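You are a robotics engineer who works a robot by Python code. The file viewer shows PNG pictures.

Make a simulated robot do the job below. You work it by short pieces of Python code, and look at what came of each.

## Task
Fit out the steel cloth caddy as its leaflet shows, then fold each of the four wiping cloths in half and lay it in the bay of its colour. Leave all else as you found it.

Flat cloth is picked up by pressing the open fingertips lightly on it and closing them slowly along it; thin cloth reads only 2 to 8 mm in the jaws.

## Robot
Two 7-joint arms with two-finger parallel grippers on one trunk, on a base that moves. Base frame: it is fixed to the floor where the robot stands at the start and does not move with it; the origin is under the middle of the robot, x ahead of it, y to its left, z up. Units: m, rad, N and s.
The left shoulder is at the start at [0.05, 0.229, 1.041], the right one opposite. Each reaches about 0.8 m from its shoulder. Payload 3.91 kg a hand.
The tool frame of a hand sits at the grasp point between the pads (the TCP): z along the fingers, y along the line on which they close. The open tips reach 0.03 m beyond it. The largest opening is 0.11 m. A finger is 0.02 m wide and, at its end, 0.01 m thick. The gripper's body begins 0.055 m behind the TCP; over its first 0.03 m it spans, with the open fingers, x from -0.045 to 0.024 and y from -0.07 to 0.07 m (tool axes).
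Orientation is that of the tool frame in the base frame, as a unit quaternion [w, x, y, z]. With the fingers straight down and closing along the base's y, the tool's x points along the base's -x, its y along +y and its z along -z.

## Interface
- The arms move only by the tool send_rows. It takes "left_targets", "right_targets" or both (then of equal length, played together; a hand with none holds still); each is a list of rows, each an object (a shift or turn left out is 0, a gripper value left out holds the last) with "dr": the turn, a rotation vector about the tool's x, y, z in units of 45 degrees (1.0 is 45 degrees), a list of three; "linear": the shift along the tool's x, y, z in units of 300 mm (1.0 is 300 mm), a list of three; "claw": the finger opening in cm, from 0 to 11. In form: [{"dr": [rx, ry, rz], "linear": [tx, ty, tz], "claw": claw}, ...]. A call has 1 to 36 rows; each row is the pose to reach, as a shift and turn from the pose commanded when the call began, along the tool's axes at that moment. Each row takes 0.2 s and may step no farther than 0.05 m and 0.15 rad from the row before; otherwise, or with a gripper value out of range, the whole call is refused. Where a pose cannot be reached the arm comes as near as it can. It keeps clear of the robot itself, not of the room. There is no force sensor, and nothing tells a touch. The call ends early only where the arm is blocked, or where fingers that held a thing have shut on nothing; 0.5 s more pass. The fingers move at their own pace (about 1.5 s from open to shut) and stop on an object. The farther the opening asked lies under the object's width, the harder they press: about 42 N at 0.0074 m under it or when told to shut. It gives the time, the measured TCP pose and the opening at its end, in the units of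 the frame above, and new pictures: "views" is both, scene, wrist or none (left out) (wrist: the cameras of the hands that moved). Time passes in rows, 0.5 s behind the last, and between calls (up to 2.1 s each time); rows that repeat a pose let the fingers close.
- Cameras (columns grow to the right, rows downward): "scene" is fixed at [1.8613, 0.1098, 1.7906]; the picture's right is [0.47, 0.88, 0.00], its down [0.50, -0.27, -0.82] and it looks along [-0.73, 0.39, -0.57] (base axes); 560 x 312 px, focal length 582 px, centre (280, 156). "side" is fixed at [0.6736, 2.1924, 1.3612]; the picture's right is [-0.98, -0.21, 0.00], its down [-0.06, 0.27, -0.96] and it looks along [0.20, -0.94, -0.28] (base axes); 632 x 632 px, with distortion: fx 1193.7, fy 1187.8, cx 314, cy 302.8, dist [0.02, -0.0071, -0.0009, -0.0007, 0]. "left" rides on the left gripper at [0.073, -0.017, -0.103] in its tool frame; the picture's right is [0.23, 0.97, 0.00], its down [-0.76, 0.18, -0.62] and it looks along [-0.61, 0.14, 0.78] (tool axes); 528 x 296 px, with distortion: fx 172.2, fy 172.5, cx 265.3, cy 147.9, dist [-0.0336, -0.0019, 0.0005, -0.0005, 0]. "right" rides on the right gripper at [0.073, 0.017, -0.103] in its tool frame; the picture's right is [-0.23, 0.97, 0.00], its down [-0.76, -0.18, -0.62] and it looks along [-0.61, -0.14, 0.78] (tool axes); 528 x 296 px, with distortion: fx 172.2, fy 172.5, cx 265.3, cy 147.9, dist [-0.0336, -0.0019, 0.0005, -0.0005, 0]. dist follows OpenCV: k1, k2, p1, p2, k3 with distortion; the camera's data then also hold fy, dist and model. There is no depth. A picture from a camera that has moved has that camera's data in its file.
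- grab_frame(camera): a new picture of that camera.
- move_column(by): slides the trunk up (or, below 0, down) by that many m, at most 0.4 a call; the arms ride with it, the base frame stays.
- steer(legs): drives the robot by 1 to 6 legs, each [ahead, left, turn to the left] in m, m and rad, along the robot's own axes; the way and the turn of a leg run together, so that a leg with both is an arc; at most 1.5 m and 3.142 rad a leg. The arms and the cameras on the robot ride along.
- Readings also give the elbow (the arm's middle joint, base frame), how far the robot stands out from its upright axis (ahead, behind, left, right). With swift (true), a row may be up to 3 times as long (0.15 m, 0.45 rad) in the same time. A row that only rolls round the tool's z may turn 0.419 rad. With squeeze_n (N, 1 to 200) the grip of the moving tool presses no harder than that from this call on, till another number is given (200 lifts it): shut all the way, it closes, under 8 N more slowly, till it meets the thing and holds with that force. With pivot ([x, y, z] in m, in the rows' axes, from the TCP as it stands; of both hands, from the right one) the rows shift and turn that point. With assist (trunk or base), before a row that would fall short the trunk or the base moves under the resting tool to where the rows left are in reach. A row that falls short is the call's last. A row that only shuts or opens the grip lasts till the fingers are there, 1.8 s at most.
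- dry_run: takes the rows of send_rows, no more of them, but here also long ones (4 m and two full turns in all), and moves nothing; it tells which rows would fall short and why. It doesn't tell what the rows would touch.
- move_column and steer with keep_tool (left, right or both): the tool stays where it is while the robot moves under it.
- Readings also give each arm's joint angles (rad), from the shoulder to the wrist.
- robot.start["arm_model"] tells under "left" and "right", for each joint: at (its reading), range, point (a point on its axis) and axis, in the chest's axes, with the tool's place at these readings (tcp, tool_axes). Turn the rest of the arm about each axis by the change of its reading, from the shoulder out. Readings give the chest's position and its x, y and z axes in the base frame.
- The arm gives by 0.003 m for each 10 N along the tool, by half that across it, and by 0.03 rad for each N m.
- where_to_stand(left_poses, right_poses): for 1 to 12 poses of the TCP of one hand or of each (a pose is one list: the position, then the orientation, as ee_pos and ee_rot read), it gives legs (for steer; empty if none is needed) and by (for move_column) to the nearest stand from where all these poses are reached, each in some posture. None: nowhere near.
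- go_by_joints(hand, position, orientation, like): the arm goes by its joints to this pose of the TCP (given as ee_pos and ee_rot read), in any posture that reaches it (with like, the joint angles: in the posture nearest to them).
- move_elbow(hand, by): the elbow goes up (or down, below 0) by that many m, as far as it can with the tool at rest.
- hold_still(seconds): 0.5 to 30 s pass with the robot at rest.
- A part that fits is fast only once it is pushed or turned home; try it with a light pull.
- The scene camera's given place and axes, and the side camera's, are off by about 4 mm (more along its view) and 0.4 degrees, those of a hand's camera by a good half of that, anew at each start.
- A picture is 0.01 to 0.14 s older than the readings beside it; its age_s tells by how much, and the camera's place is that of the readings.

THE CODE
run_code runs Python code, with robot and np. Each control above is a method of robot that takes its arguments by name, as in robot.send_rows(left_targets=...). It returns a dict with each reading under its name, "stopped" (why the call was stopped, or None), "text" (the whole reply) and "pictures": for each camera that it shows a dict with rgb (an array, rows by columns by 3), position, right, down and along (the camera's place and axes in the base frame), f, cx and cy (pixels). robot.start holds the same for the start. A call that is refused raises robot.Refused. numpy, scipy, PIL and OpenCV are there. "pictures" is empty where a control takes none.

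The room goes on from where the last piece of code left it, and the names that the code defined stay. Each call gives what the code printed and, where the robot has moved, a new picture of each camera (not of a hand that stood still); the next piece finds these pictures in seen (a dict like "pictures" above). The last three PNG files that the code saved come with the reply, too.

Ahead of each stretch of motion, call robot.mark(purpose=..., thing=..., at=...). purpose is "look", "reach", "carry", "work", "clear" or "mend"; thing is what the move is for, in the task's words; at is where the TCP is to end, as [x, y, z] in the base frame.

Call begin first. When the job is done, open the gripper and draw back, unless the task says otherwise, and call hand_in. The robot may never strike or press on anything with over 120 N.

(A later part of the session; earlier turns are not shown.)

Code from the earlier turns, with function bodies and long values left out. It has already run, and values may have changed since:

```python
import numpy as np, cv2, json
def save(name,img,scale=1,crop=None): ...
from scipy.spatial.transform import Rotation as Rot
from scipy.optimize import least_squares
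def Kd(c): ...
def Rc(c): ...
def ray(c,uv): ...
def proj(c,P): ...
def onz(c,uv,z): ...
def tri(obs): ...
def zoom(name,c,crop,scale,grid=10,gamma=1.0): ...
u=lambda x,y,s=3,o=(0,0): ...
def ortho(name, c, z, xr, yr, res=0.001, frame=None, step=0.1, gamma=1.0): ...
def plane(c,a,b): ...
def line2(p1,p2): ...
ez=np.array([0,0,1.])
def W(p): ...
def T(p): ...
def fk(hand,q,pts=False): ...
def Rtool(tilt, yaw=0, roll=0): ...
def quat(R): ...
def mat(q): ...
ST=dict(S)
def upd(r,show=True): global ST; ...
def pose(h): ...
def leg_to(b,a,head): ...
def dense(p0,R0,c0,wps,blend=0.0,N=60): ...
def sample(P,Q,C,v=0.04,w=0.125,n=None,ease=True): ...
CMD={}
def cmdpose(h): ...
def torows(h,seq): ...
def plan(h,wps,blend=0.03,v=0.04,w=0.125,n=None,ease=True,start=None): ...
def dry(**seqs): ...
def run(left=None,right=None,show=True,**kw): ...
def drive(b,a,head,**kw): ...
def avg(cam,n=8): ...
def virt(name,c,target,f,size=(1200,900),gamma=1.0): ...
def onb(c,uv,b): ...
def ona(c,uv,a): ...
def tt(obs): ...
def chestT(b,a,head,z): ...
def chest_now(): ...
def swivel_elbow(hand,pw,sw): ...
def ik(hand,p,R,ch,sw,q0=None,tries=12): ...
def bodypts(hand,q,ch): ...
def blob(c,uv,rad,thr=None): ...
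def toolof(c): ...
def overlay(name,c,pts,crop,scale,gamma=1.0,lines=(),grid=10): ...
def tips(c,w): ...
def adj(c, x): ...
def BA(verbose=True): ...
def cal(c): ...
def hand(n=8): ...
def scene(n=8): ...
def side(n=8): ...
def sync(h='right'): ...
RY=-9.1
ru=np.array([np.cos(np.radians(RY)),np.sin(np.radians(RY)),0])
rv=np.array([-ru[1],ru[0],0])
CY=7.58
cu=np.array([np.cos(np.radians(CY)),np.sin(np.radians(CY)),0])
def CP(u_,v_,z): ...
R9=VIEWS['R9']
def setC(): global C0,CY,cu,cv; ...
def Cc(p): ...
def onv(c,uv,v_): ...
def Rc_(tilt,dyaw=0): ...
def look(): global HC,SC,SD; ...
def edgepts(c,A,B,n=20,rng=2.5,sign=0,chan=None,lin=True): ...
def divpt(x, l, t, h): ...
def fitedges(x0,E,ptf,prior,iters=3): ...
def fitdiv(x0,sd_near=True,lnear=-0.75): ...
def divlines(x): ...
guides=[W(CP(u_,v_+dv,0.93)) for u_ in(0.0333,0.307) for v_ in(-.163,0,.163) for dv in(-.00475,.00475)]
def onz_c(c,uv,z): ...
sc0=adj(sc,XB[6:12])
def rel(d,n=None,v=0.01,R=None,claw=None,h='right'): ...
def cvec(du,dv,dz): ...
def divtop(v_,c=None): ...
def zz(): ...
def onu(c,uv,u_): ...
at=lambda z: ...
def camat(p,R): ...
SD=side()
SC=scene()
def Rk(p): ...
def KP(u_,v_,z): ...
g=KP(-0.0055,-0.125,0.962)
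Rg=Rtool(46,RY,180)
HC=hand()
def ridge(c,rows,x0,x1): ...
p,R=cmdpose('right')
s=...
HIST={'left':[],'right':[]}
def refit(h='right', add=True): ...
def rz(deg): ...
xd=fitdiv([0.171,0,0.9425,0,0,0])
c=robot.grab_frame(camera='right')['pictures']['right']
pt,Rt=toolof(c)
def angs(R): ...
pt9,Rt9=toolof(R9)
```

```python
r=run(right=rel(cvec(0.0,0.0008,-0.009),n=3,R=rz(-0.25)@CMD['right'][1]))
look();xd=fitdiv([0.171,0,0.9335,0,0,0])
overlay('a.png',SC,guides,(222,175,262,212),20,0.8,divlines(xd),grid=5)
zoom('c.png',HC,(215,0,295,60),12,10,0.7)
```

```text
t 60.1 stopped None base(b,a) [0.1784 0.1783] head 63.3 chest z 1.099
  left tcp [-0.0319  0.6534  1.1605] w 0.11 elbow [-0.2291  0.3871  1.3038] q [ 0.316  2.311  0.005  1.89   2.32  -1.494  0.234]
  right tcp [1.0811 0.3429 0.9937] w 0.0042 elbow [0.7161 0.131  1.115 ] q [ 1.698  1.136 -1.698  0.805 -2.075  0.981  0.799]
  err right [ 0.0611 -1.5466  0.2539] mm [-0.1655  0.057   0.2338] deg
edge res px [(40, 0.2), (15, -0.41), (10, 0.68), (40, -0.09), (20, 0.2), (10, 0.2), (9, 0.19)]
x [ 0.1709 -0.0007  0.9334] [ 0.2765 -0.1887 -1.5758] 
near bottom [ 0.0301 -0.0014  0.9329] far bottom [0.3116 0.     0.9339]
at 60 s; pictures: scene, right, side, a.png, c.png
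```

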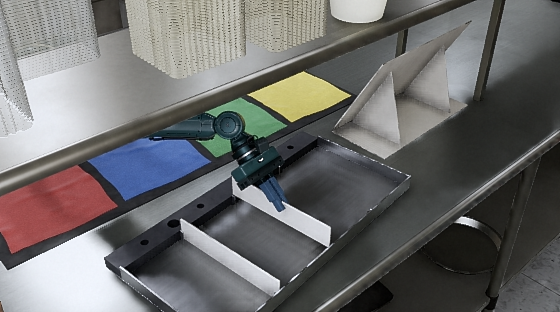

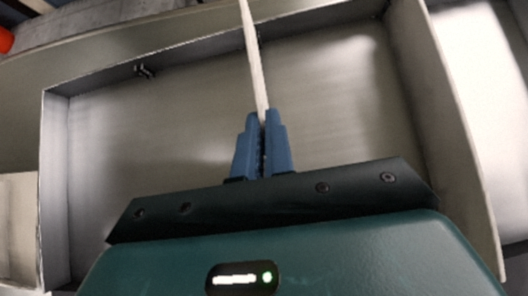

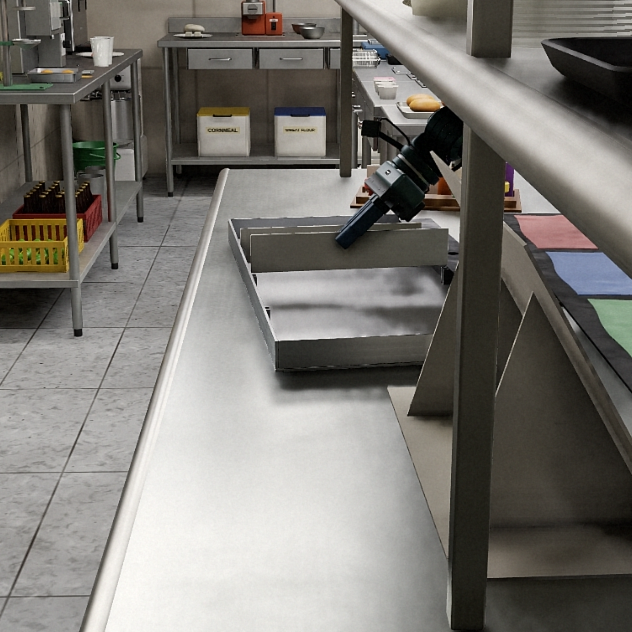

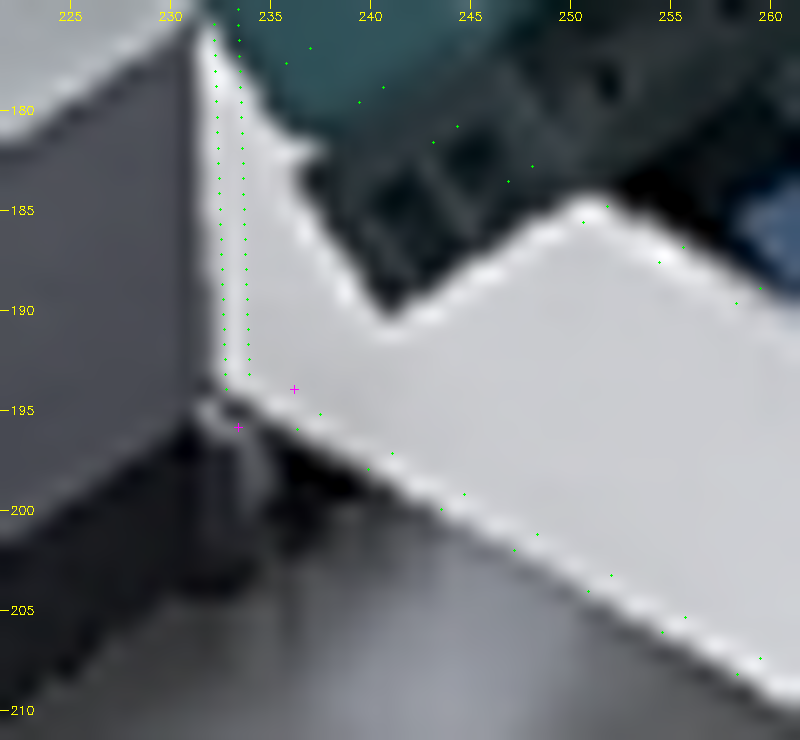

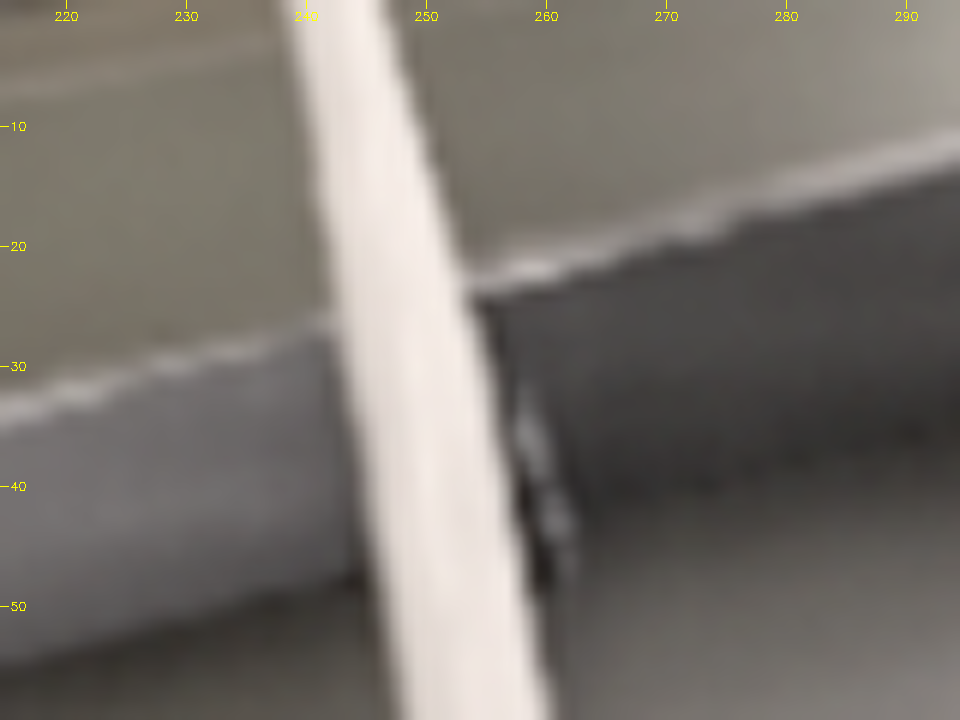

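```python
r=run(right=rel(cvec(0.0,0.0,-0.009),n=3,R=rz(-0.15)@CMD['right'][1]))
look();xd=fitdiv([0.171,0,0.9245,0,0,0],sd_near=False)
ok=abs(xd[2]-0.9245)<0.0015 and abs(np.degrees(xd[4]))<0.5
def seat(zb,v_):
    robot.mark(purpose='work',thing='divider',at=(CMD['right'][0]+[0,0,0.906-zb]).tolist())
    r=run(right=rel([0,0,0.9055-zb-0.010],n=5),show=False);print('pressed',zz(),r['stopped'])
    zh=ST['right_ee_pos'][2];p,R=CMD['right'];print(divtop(v_,side(4)))
    r=run(right=plan('right',[(T([p[0],p[1],zh+0.0012]),R,0)],n=2),show=False);print('pulled',zz(),r['stopped']);print(divtop(v_,side(4)))
    return zh
if ok: zh=seat(xd[2],0)
SD=side();zoom('b.png',SD,(235,205,465,295),7,10,0.8)
```

```text
t 61.1 stopped None base(b,a) [0.1784 0.1782] head 63.3 chest z 1.099
  left tcp [-0.0319  0.6534  1.1605] w 0.11 elbow [-0.2291  0.3871  1.3038] q [ 0.316  2.311  0.005  1.89   2.32  -1.494  0.234]
  right tcp [1.0807 0.3434 0.9845] w 0.0042 elbow [0.7167 0.1317 1.1122] q [ 1.679  1.134 -1.702  0.805 -2.08   0.969  0.826]
  err right [-0.3335 -1.0423  0.0539] mm [-0.0938 -0.008  -0.1021] deg
edge res px [(40, 0.2), (15, -0.29), (10, 0.59), (40, -0.06), (20, 0.2), (9, 0.22)]
x [ 0.1709 -0.0001  0.9243] [-0.2399 -0.2911 -1.1329] 
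near bottom [0.0301 0.0005 0.9236] far bottom [ 0.3116 -0.0007  0.925 ]
pressed (0.9663, 0.9557) None
[(np.float64(0.02200278623706292), np.float64(0.9597756813284475)), (np.float64(0.017326837509627265), np.float64(0.9614406897602702))]
pulled (0.9675, 0.9675) None
[(np.float64(0.026734916103071882), np.float64(0.9610013813457419)), (np.float64(0.028183884412564905), np.float64(0.962532417007455))]
at 63 s; pictures: scene, right, side, b.png
```

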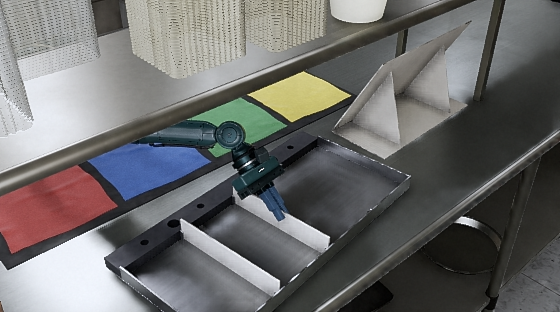

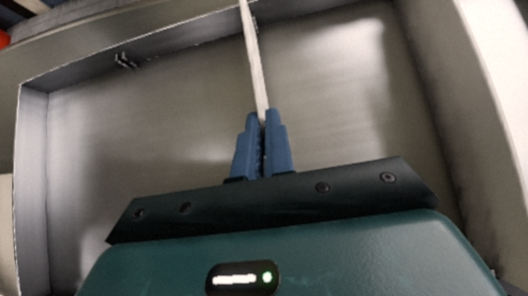

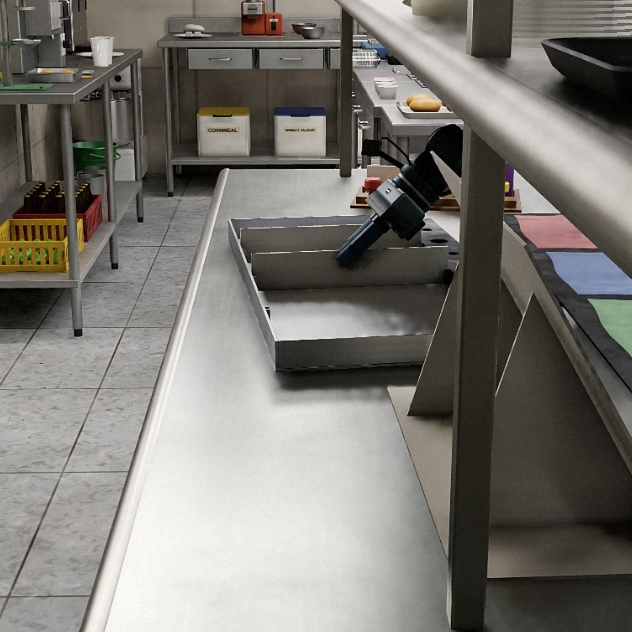

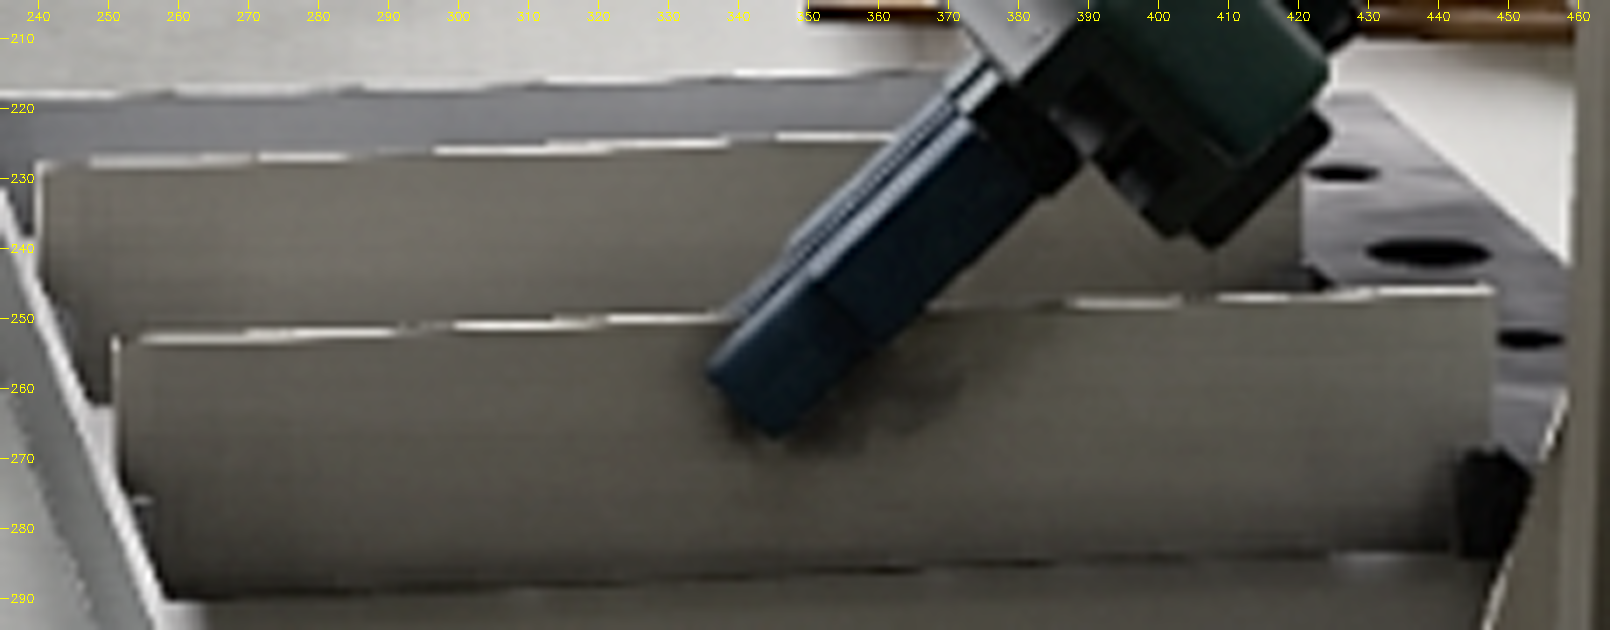

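```python
p,R=CMD['right'];p=T(p)
robot.mark(purpose='clear',thing='divider',at=W(at(1.03)).tolist())
r=run(right=[(W(at(zh-0.002)),R,0),(W(at(zh-0.002)),R,1.7)],show=False)
g=KP(0.008,-0.0945,0.963);Rg=Rtool(44,RY,180)
robot.mark(purpose='reach',thing='divider',at=W(g).tolist())
s=plan('right',[(at(1.035)-0.01*cu,R,1.7),([0.97,-0.05,1.05],Rtool(45,-3,180),1.7),([0.905,-0.27,1.052],Rtool(44,-8,180),1.7),(g+[0.004,0,0.08],Rg,1.7),(g+[0,0,0.03],Rg,1.7)],blend=0.024,v=0.04)
dry(right=s);r=run(right=s);print(refit())
HC=hand();SD=side();print(divtop(0),divtop(-.163))
def tline(z=0.958):
    p,R=pose('right');p=T(p);p[2]=z;y=T(R[:,1]);d=np.cross(ez,y);d/=np.linalg.norm(d);return [(W(p),W(p+0.14*d))]
overlay('a.png',HC,[],(120,0,350,220),5,lines=tline())
```

```text
{'right': 22} every row is in reach
t 69.2 stopped None base(b,a) [0.1784 0.1783] head 63.3 chest z 1.0991
  left tcp [-0.0321  0.6532  1.1602] w 0.11 elbow [-0.2291  0.3871  1.3038] q [ 0.316  2.311  0.005  1.892  2.32  -1.494  0.234]
  right tcp [ 0.8888 -0.3429  0.9934] w 0.0171 elbow [ 0.5259 -0.1579  1.034 ] q [ 1.937  2.354 -1.077  0.894 -1.991  1.229 -0.401]
  err right [ 0.0707 -1.0909  0.4   ] mm [ 0.0922 -0.0044  0.1662] deg
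[ 0.0002 -0.0005  0.0002 -0.0001  0.0002  0.0005]
[(np.float64(0.015765395786231734), np.float64(0.9585762737183117)), (np.float64(0.020276824418013314), np.float64(0.9608532969450817))] [(np.float64(0.017479041775785024), np.float64(0.9742465873814802)), (np.float64(0.02036608532740096), np.float64(0.9601237865859582))]
at 69 s; pictures: scene, right, side, a.png
```

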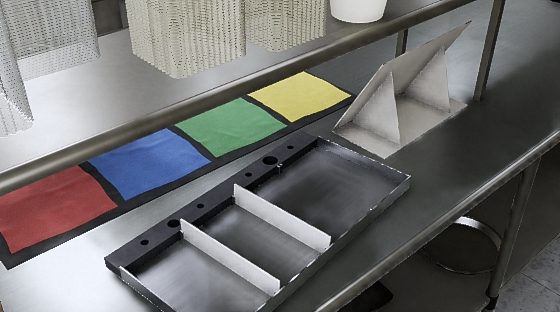

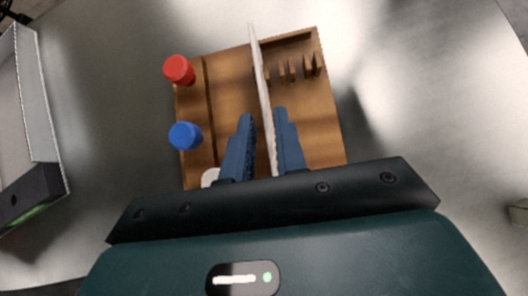

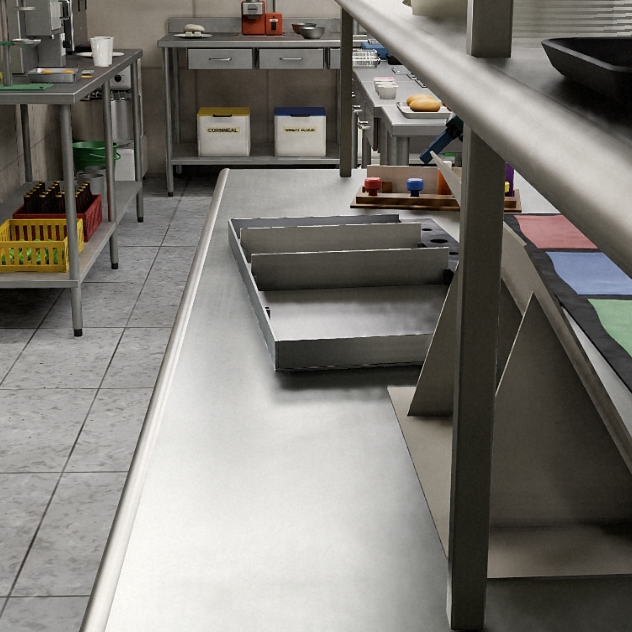

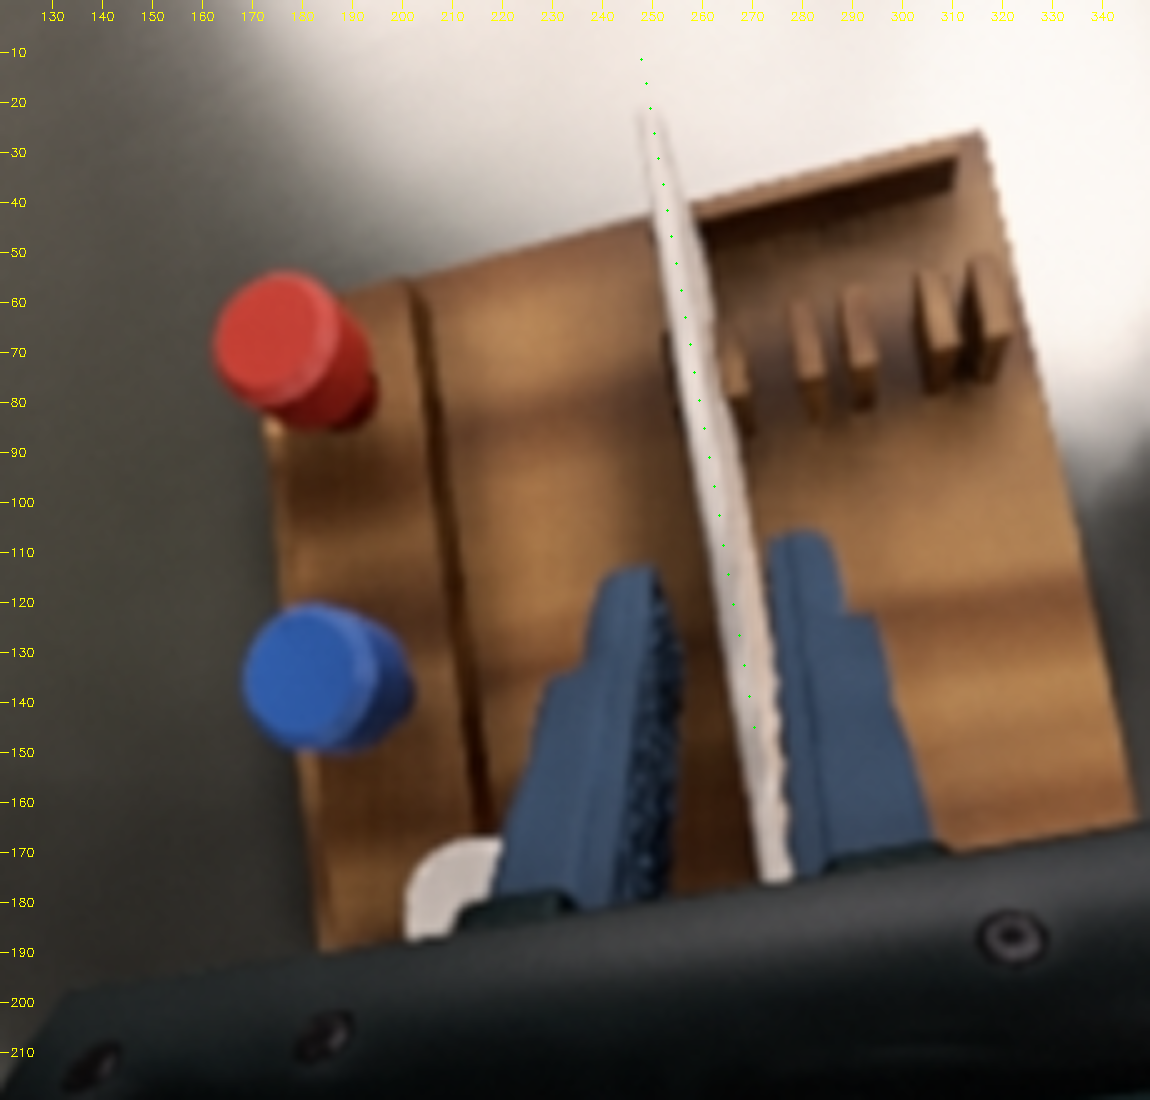

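```python
g=g+0.0003*rv
s=plan('right',[(g,Rg,1.7)],v=0.015);s.append((s[-1][0],s[-1][1],0.0))
r=run(right=s);HCg=hand(4)
assert 0.003<ST['right_gripper_width']<0.006 and not r['stopped']
robot.mark(purpose='carry',thing='divider',at=W(CP(0.178,0.161,1.008)).tolist())
s=plan('right',[(g+[0,0,0.075],Rg,0),(g+0.03*ru+0.012*rv+[0,0,0.104],Rg,0),(g+0.062*ru+0.06*rv+[0,0,0.10],Rg,0),([1.03,0.0,1.05],Rtool(44,2,180),0),(CP(0.150,-0.02,1.045),Rc_(44.3),0)],blend=0.016,v=0.04)
dry(right=s);r=run(right=s);print(refit())
```

```text
t 70.9 stopped None base(b,a) [0.1784 0.1782] head 63.3 chest z 1.0991
  left tcp [-0.0321  0.6532  1.1602] w 0.11 elbow [-0.2291  0.3871  1.3038] q [ 0.316  2.311  0.005  1.892  2.32  -1.494  0.234]
  right tcp [ 0.889  -0.3419  0.9636] w 0.0045 elbow [ 0.5213 -0.1551  1.0179] q [ 2.004  2.379 -1.147  0.908 -2.     1.183 -0.412]
  err right [ 0.2533 -0.4139  0.6   ] mm [ 0.0922 -0.0044  0.1662] deg
{'right': 22} every row is in reach
t 75.7 stopped None base(b,a) [0.1784 0.1782] head 63.3 chest z 1.0999
  left tcp [-0.0319  0.6534  1.1601] w 0.11 elbow [-0.2291  0.3871  1.305 ] q [ 0.316  2.311  0.003  1.894  2.318 -1.492  0.236]
  right tcp [1.0687 0.3235 1.0456] w 0.0042 elbow [0.7158 0.1112 1.124 ] q [ 1.752  1.194 -1.538  0.881 -2.133  1.159  0.71 ]
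  err right [0.5975 0.5044 0.6   ] mm [-0.1427  0.097  -0.0141] deg
[ 0.0003  0.0002  0.0003  0.0002  0.0005 -0.0003]
at 76 s; pictures: scene, right, side
```

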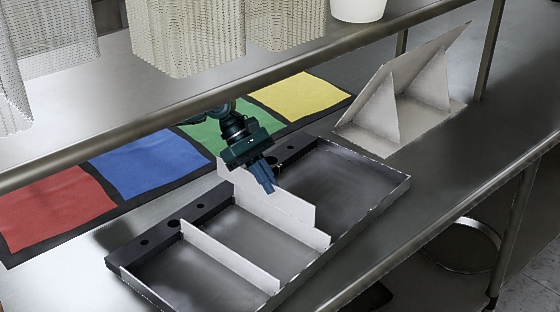

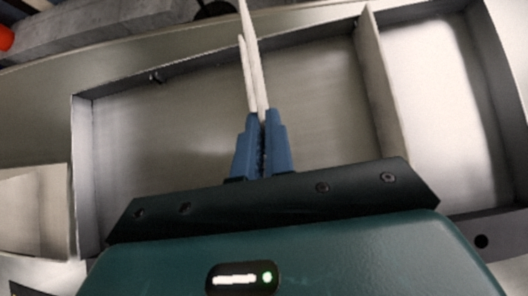

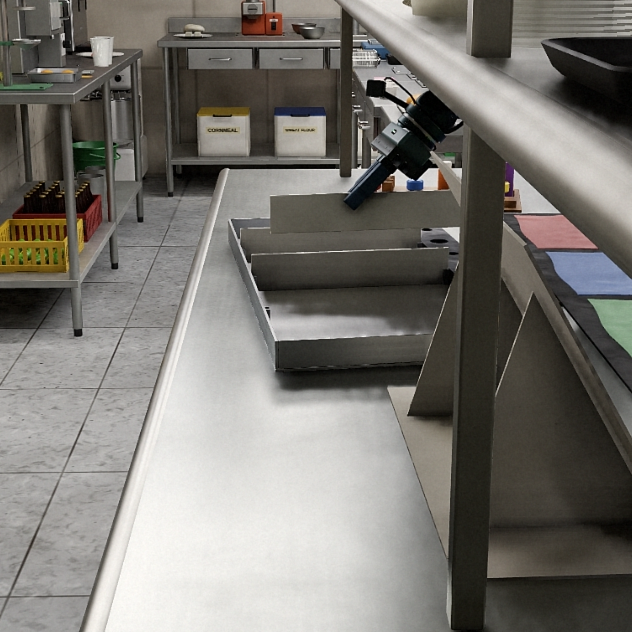

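```python
def chest_yaw():
    p,R=chest_now();return p,np.arctan2(R[1,0],R[0,0])
def drive(b,a,head,**kw):
    p0,y0=chest_yaw();r=robot.steer(legs=[leg_to(b,a,head)],**kw);upd(r);p1,y1=chest_yaw()
    E=rz(np.degrees(y1-y0));f=lambda p:E@(p-p0)+p1
    for h in list(CMD):
        if kw.get('keep_tool') in(h,'both'): CMD.pop(h);HIST[h]=[];continue
        CMD[h]=(f(CMD[h][0]),E@CMD[h][1]);HIST[h]=[(f(a_),E@b_,f(c_),E@d_) for a_,b_,c_,d_ in HIST[h]]
    return r
r=drive(0.178,0.36,63.4);print(refit())
s=plan('right',[(CP(0.179,0.161,1.008),Rc_(44.3,-0.25),0)],v=0.02)
dry(right=s);r=run(right=s);print(Cc(T(ST['right_ee_pos'])))
look()
def fitdiv3(x0,lsd=-0.75):
    E=[(SD,(lsd,1,0),(.95,1,0),40),(SD,(.3,1,1),(.95,1,1),15),(SD,(1,1,.1),(1,1,.9),10),(SC,(-.8,-1,0),(.95,-1,0),40),(SC,(.25,1,1),(.95,1,1),20),(SC,(1,1,.1),(1,1,.9),10),(SC,(-1,-1,.1),(-1,-1,.7),10)]
    x=fitedges(x0,E,divpt,np.array([.003,.003,.003,.01,.02,.01]))
    print('x',x[:3],np.degrees(x[3:]),'\nnear bottom',Cc(T(divpt(x,-1,0,0))),'far bottom',Cc(T(divpt(x,1,0,0))));return x
xd=fitdiv3([0.170,0.163,0.946,0,0,0])
overlay('a.png',SC,guides,(255,115,395,235),9,0.8,divlines(xd))
overlay('b.png',SD,guides,(245,230,475,320),7,0.8,divlines(xd))
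overlay('c.png',HC,guides,(215,0,295,70),12,0.7,divlines(xd))
```

```text
t 82.7 stopped None base(b,a) [0.1791 0.3649] head 63.6 chest z 1.0998
  left tcp [-0.0344  0.8381  1.1601] w 0.11 elbow [-0.2307  0.5715  1.3051] q [ 0.316  2.311  0.003  1.894  2.318 -1.492  0.236]
  right tcp [1.0673 0.5115 1.0458] w 0.0042 elbow [0.7147 0.2977 1.1241] q [ 1.752  1.196 -1.538  0.885 -2.133  1.161  0.71 ]
[ 0.0001 -0.      0.0002  0.0002  0.0002 -0.    ]
{'right': 4} every row is in reach
t 84.0 stopped None base(b,a) [0.1791 0.3653] head 63.6 chest z 1.0998
  left tcp [-0.0343  0.8382  1.1603] w 0.11 elbow [-0.2307  0.5715  1.3051] q [ 0.316  2.311  0.003  1.894  2.318 -1.492  0.236]
  right tcp [1.0724 0.5068 1.0086] w 0.0042 elbow [0.716  0.2942 1.1129] q [ 1.669  1.215 -1.546  0.89  -2.121  1.082  0.756]
  err right [-0.5826  0.513   0.6   ] mm [-0.1654  0.0354 -0.0422] deg
[0.1785 0.1616 1.0086]
edge res px [(39, 0.3), (15, -0.51), (10, 0.35), (40, -0.09), (20, 0.3), (10, 0.31), (10, 0.09)]
x [0.1692 0.1629 0.9477] [ 0.1642 -0.2431 -0.3202] 
near bottom [0.0285 0.1625 0.9471] far bottom [0.31   0.1633 0.9483]
at 84 s; pictures: scene, right, left, side, a.png, b.png, c.png
```

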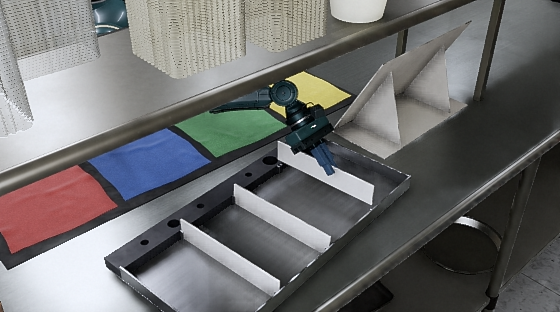

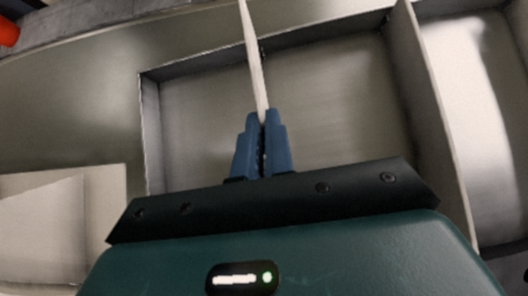

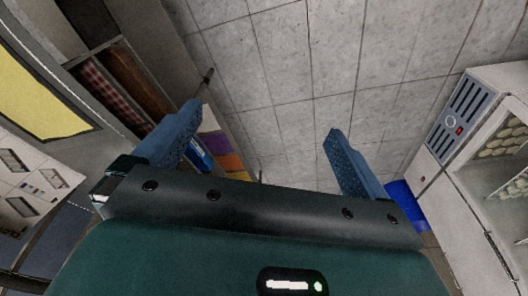

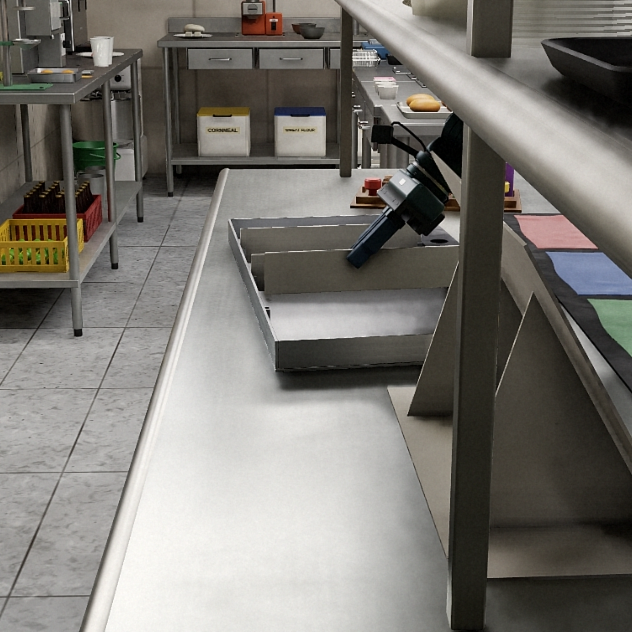

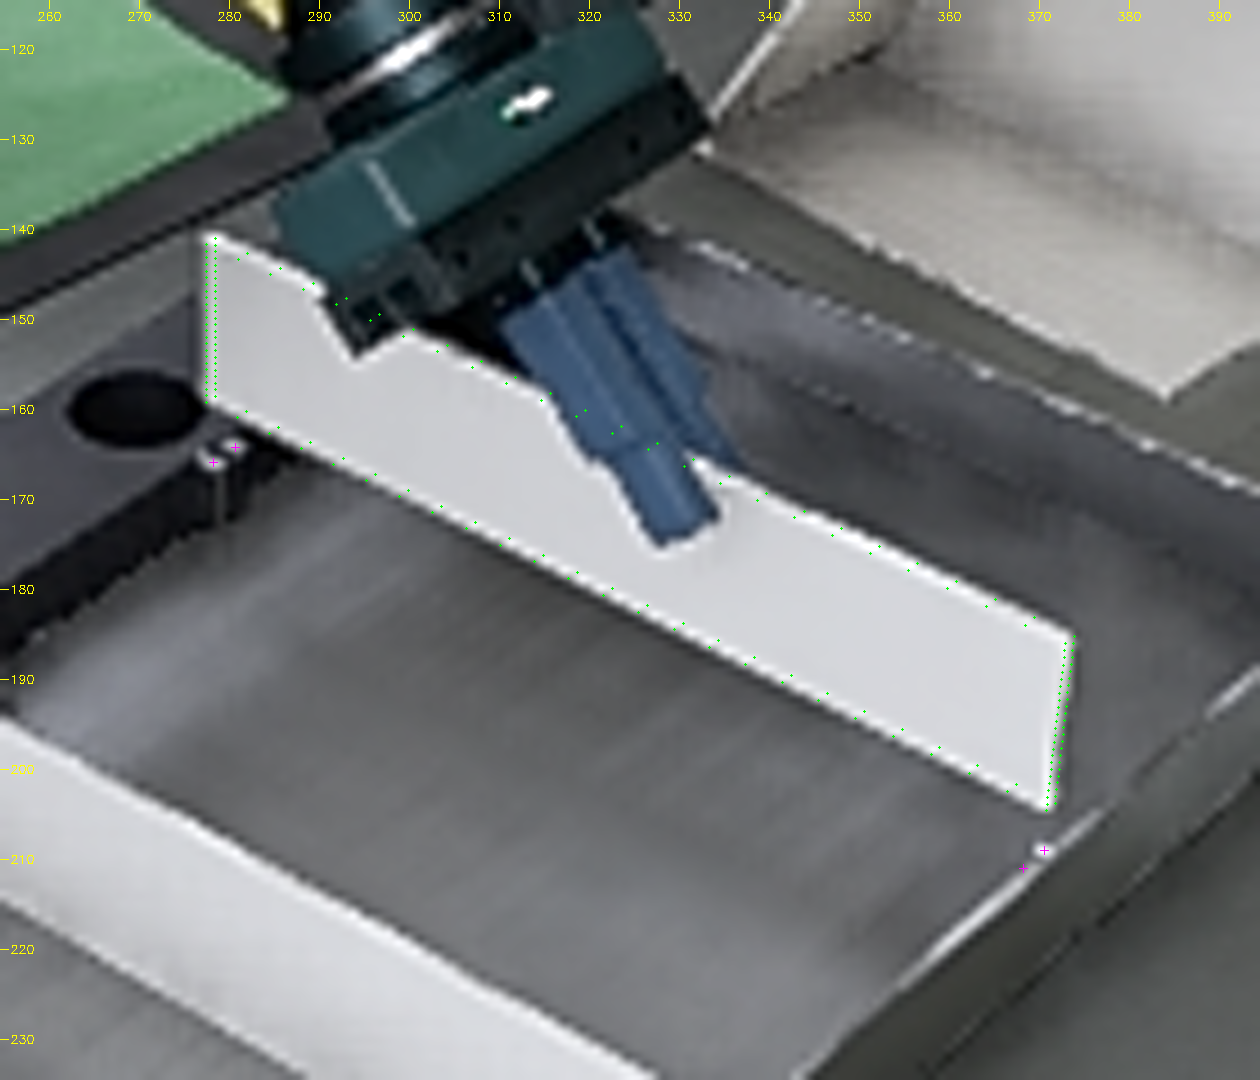

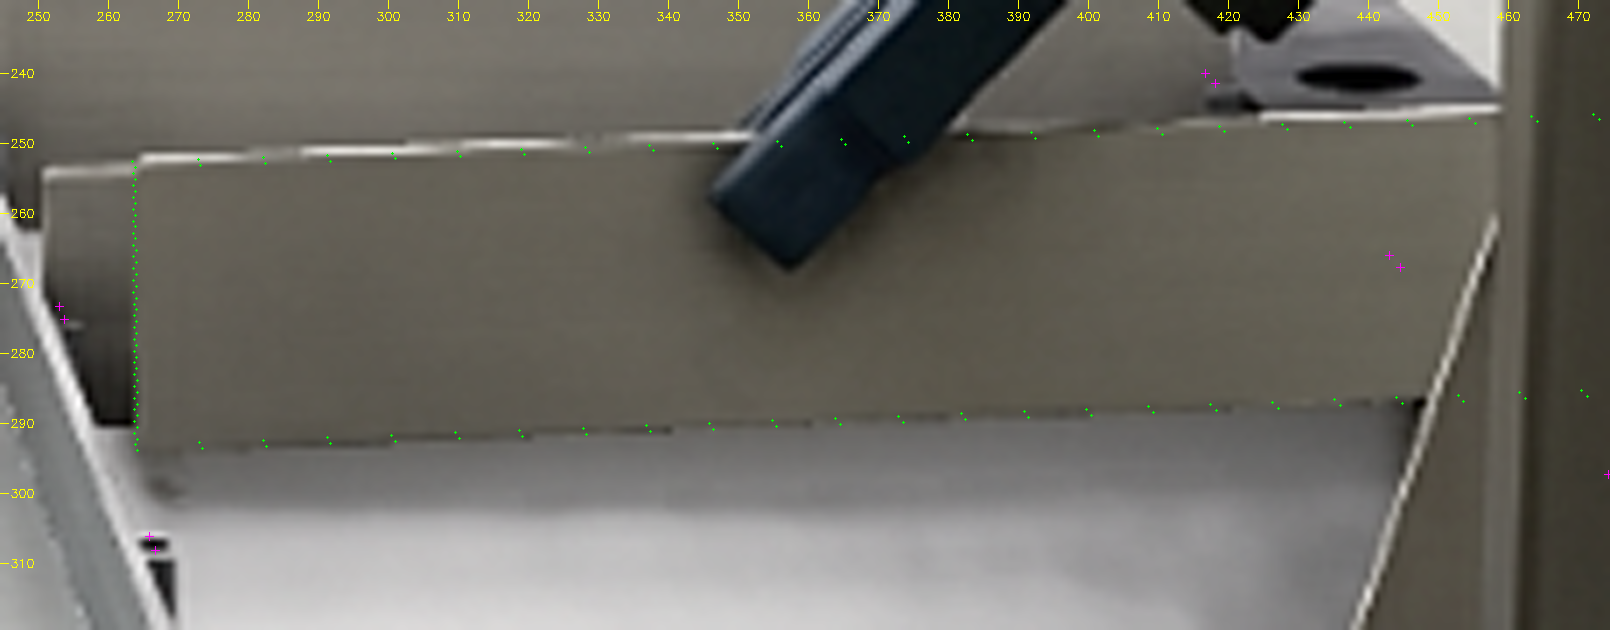

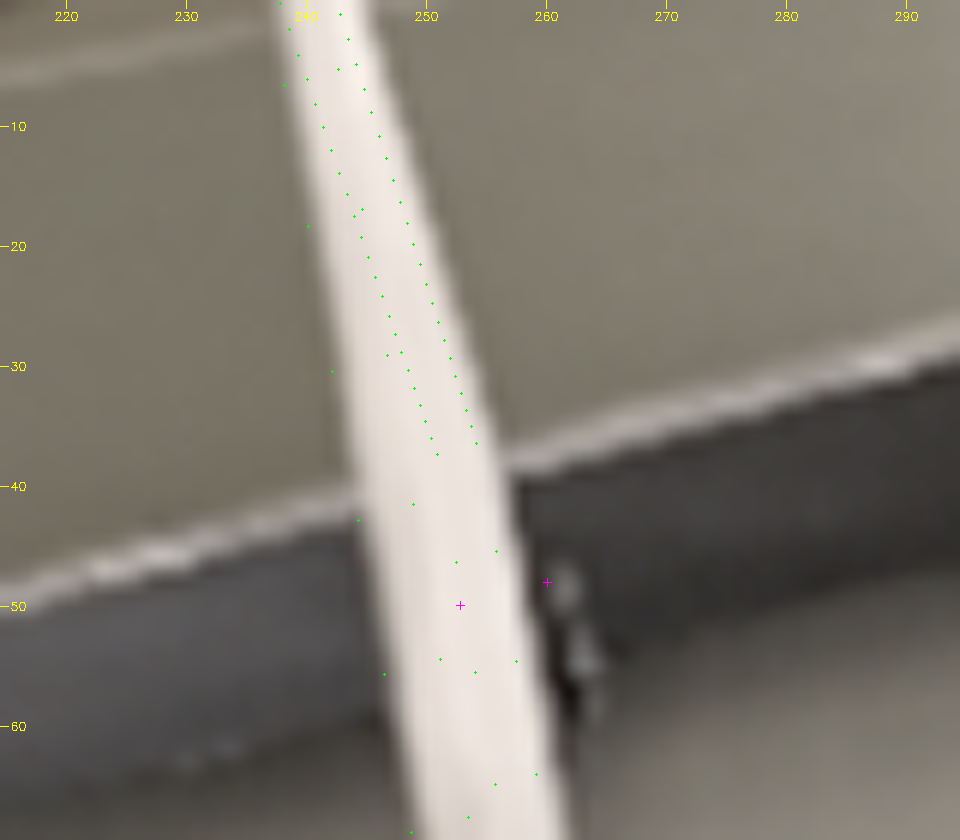

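```python
r=run(right=rel(cvec(0.0015,-0.0002,-0.014),n=3),show=False)
look();xd=fitdiv3([0.1707,0.163,0.9337,0,0,0])
nb,fb=Cc(T(divpt(xd,-1,0,0))),Cc(T(divpt(xd,1,0,0)))
zoom('c.png',HC,(215,0,295,70),10,10,0.7)
if abs(nb[1]-0.1625)<0.001 and abs(fb[1]-0.163)<0.001 and abs(xd[0]-0.1707)<0.0009:
    r=run(right=rel(cvec(0,0,-0.009),n=2),show=False);print(zz())
    look();xd=fitdiv3([0.1707,0.163,0.9247,0,0,0])
    if abs(xd[2]-0.9247)<0.0015 and abs(np.degrees(xd[4]))<0.5:
        robot.mark(purpose='work',thing='divider',at=(CMD['right'][0]+[0,0,0.906-xd[2]]).tolist())
        r=run(right=rel([0,0,0.9055-xd[2]-0.009],n=5),show=False);print('pressed',zz(),r['stopped']);zh=ST['right_ee_pos'][2]
SD=side();print(divtop(.163));zoom('b.png',SD,(245,230,475,340),7,10,0.8)
```

```text
edge res px [(40, 0.2), (14, -0.44), (10, 0.45), (40, -0.11), (20, 0.29), (10, 0.2), (10, 0.21)]
x [0.1705 0.162  0.9338] [ 0.2018 -0.1134 -0.3337] 
near bottom [0.0297 0.1615 0.9335] far bottom [0.3112 0.1624 0.9341]
[(np.float64(0.00038950037857559257), np.float64(0.9547352770060619)), (np.float64(0.0014189058132192723), np.float64(0.9612692898495827))]
at 85 s; pictures: scene, right, side, c.png, b.png
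```

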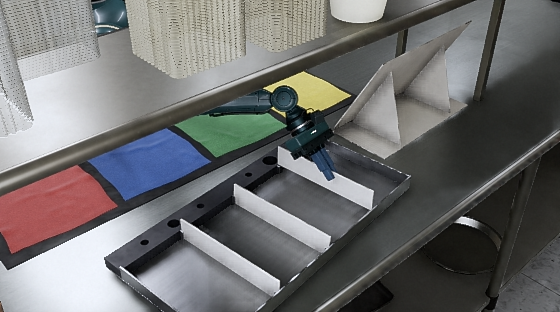

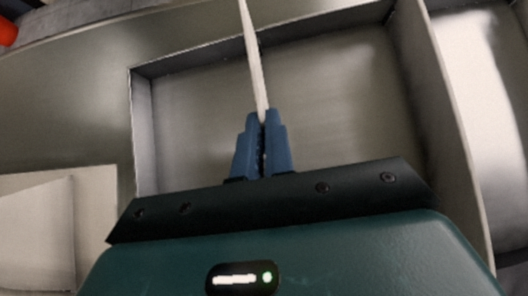

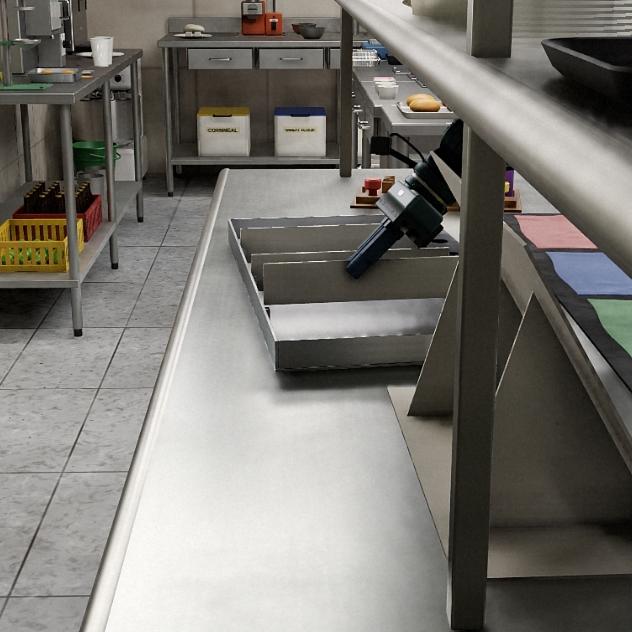

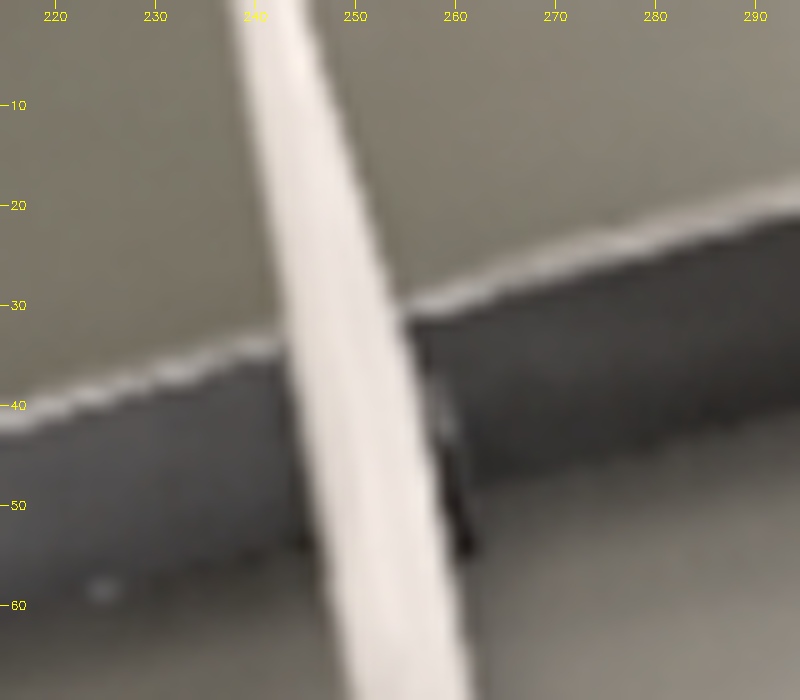

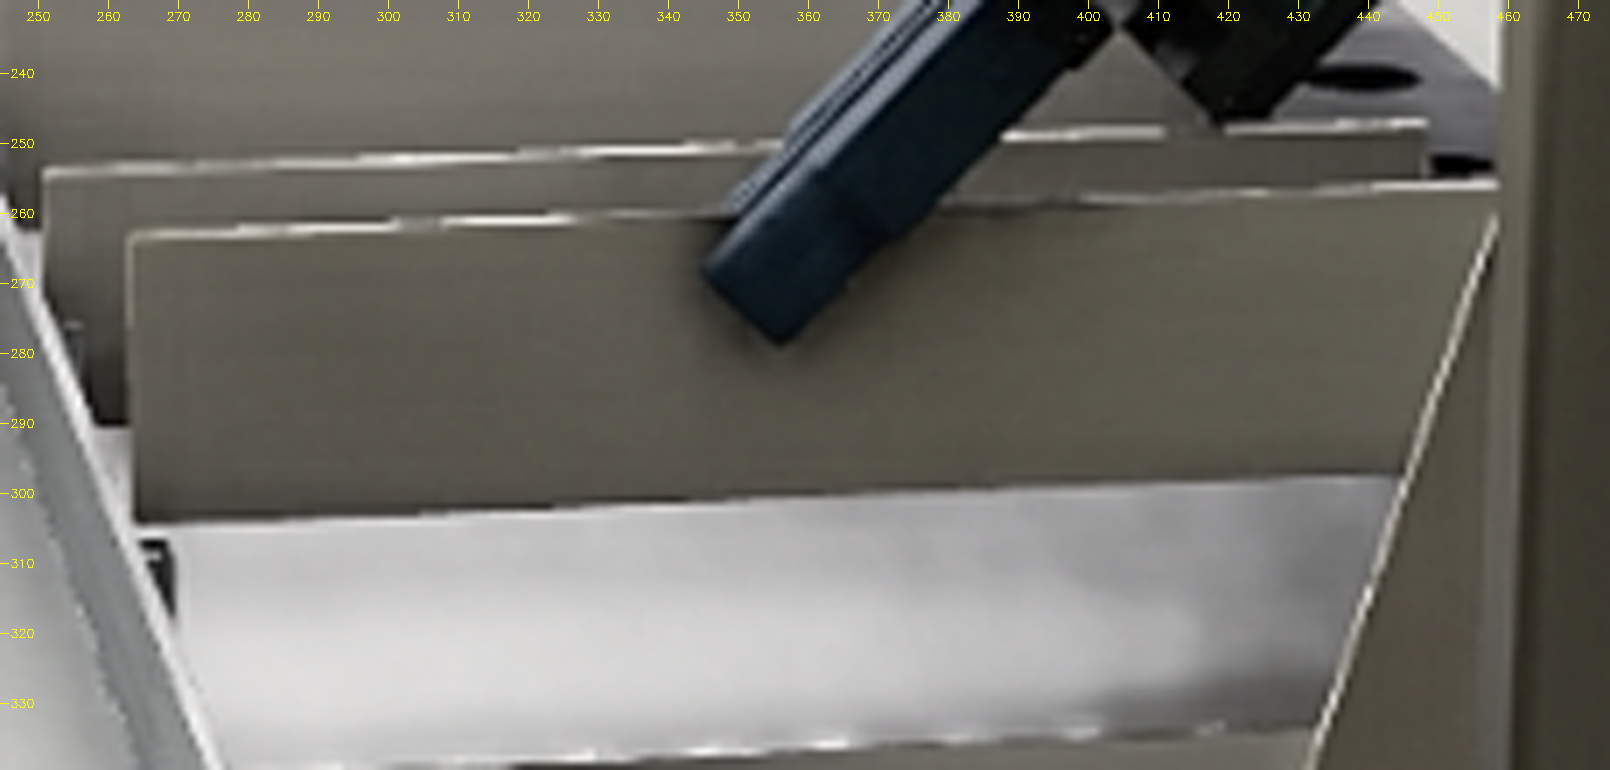

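```python
p,R=CMD['right'];p=T(p)
s=plan('right',[(p+cvec(0,0.0007,-0.001),R,0)],n=1);s+=plan('right',[(p+cvec(0,0.0007,-0.009),R,0)],n=2,start=s[-1])
r=run(right=s,show=False);print(zz())
look();xd=fitdiv3([0.1707,0.163,0.9247,0,0,0])
if abs(xd[2]-0.9247)<0.0015 and abs(np.degrees(xd[4]))<0.5:
    robot.mark(purpose='work',thing='divider',at=(CMD['right'][0]+[0,0,0.906-xd[2]]).tolist())
    r=run(right=rel([0,0,0.9055-xd[2]-0.009],n=5),show=False);print('pressed',zz(),r['stopped']);zh=ST['right_ee_pos'][2]
SD=side();print(divtop(.163));zoom('b.png',SD,(245,230,475,340),7,10,0.8)
```

```text
(0.9854, 0.985)
edge res px [(39, 0.11), (13, -0.19), (10, 0.34), (40, -0.01), (20, 0.19), (10, 0.21), (10, 0.25)]
x [0.1704 0.1638 0.9249] [ 0.2563 -0.1176  0.2059] 
near bottom [0.0296 0.1631 0.9246] far bottom [0.3111 0.1644 0.9252]
pressed (0.9669, 0.9566) None
[(np.float64(0.022224151575864912), np.float64(0.9612622184654551)), (np.float64(0.011386935942270042), np.float64(0.9620769911253981))]
at 87 s; pictures: scene, right, side, b.png
```

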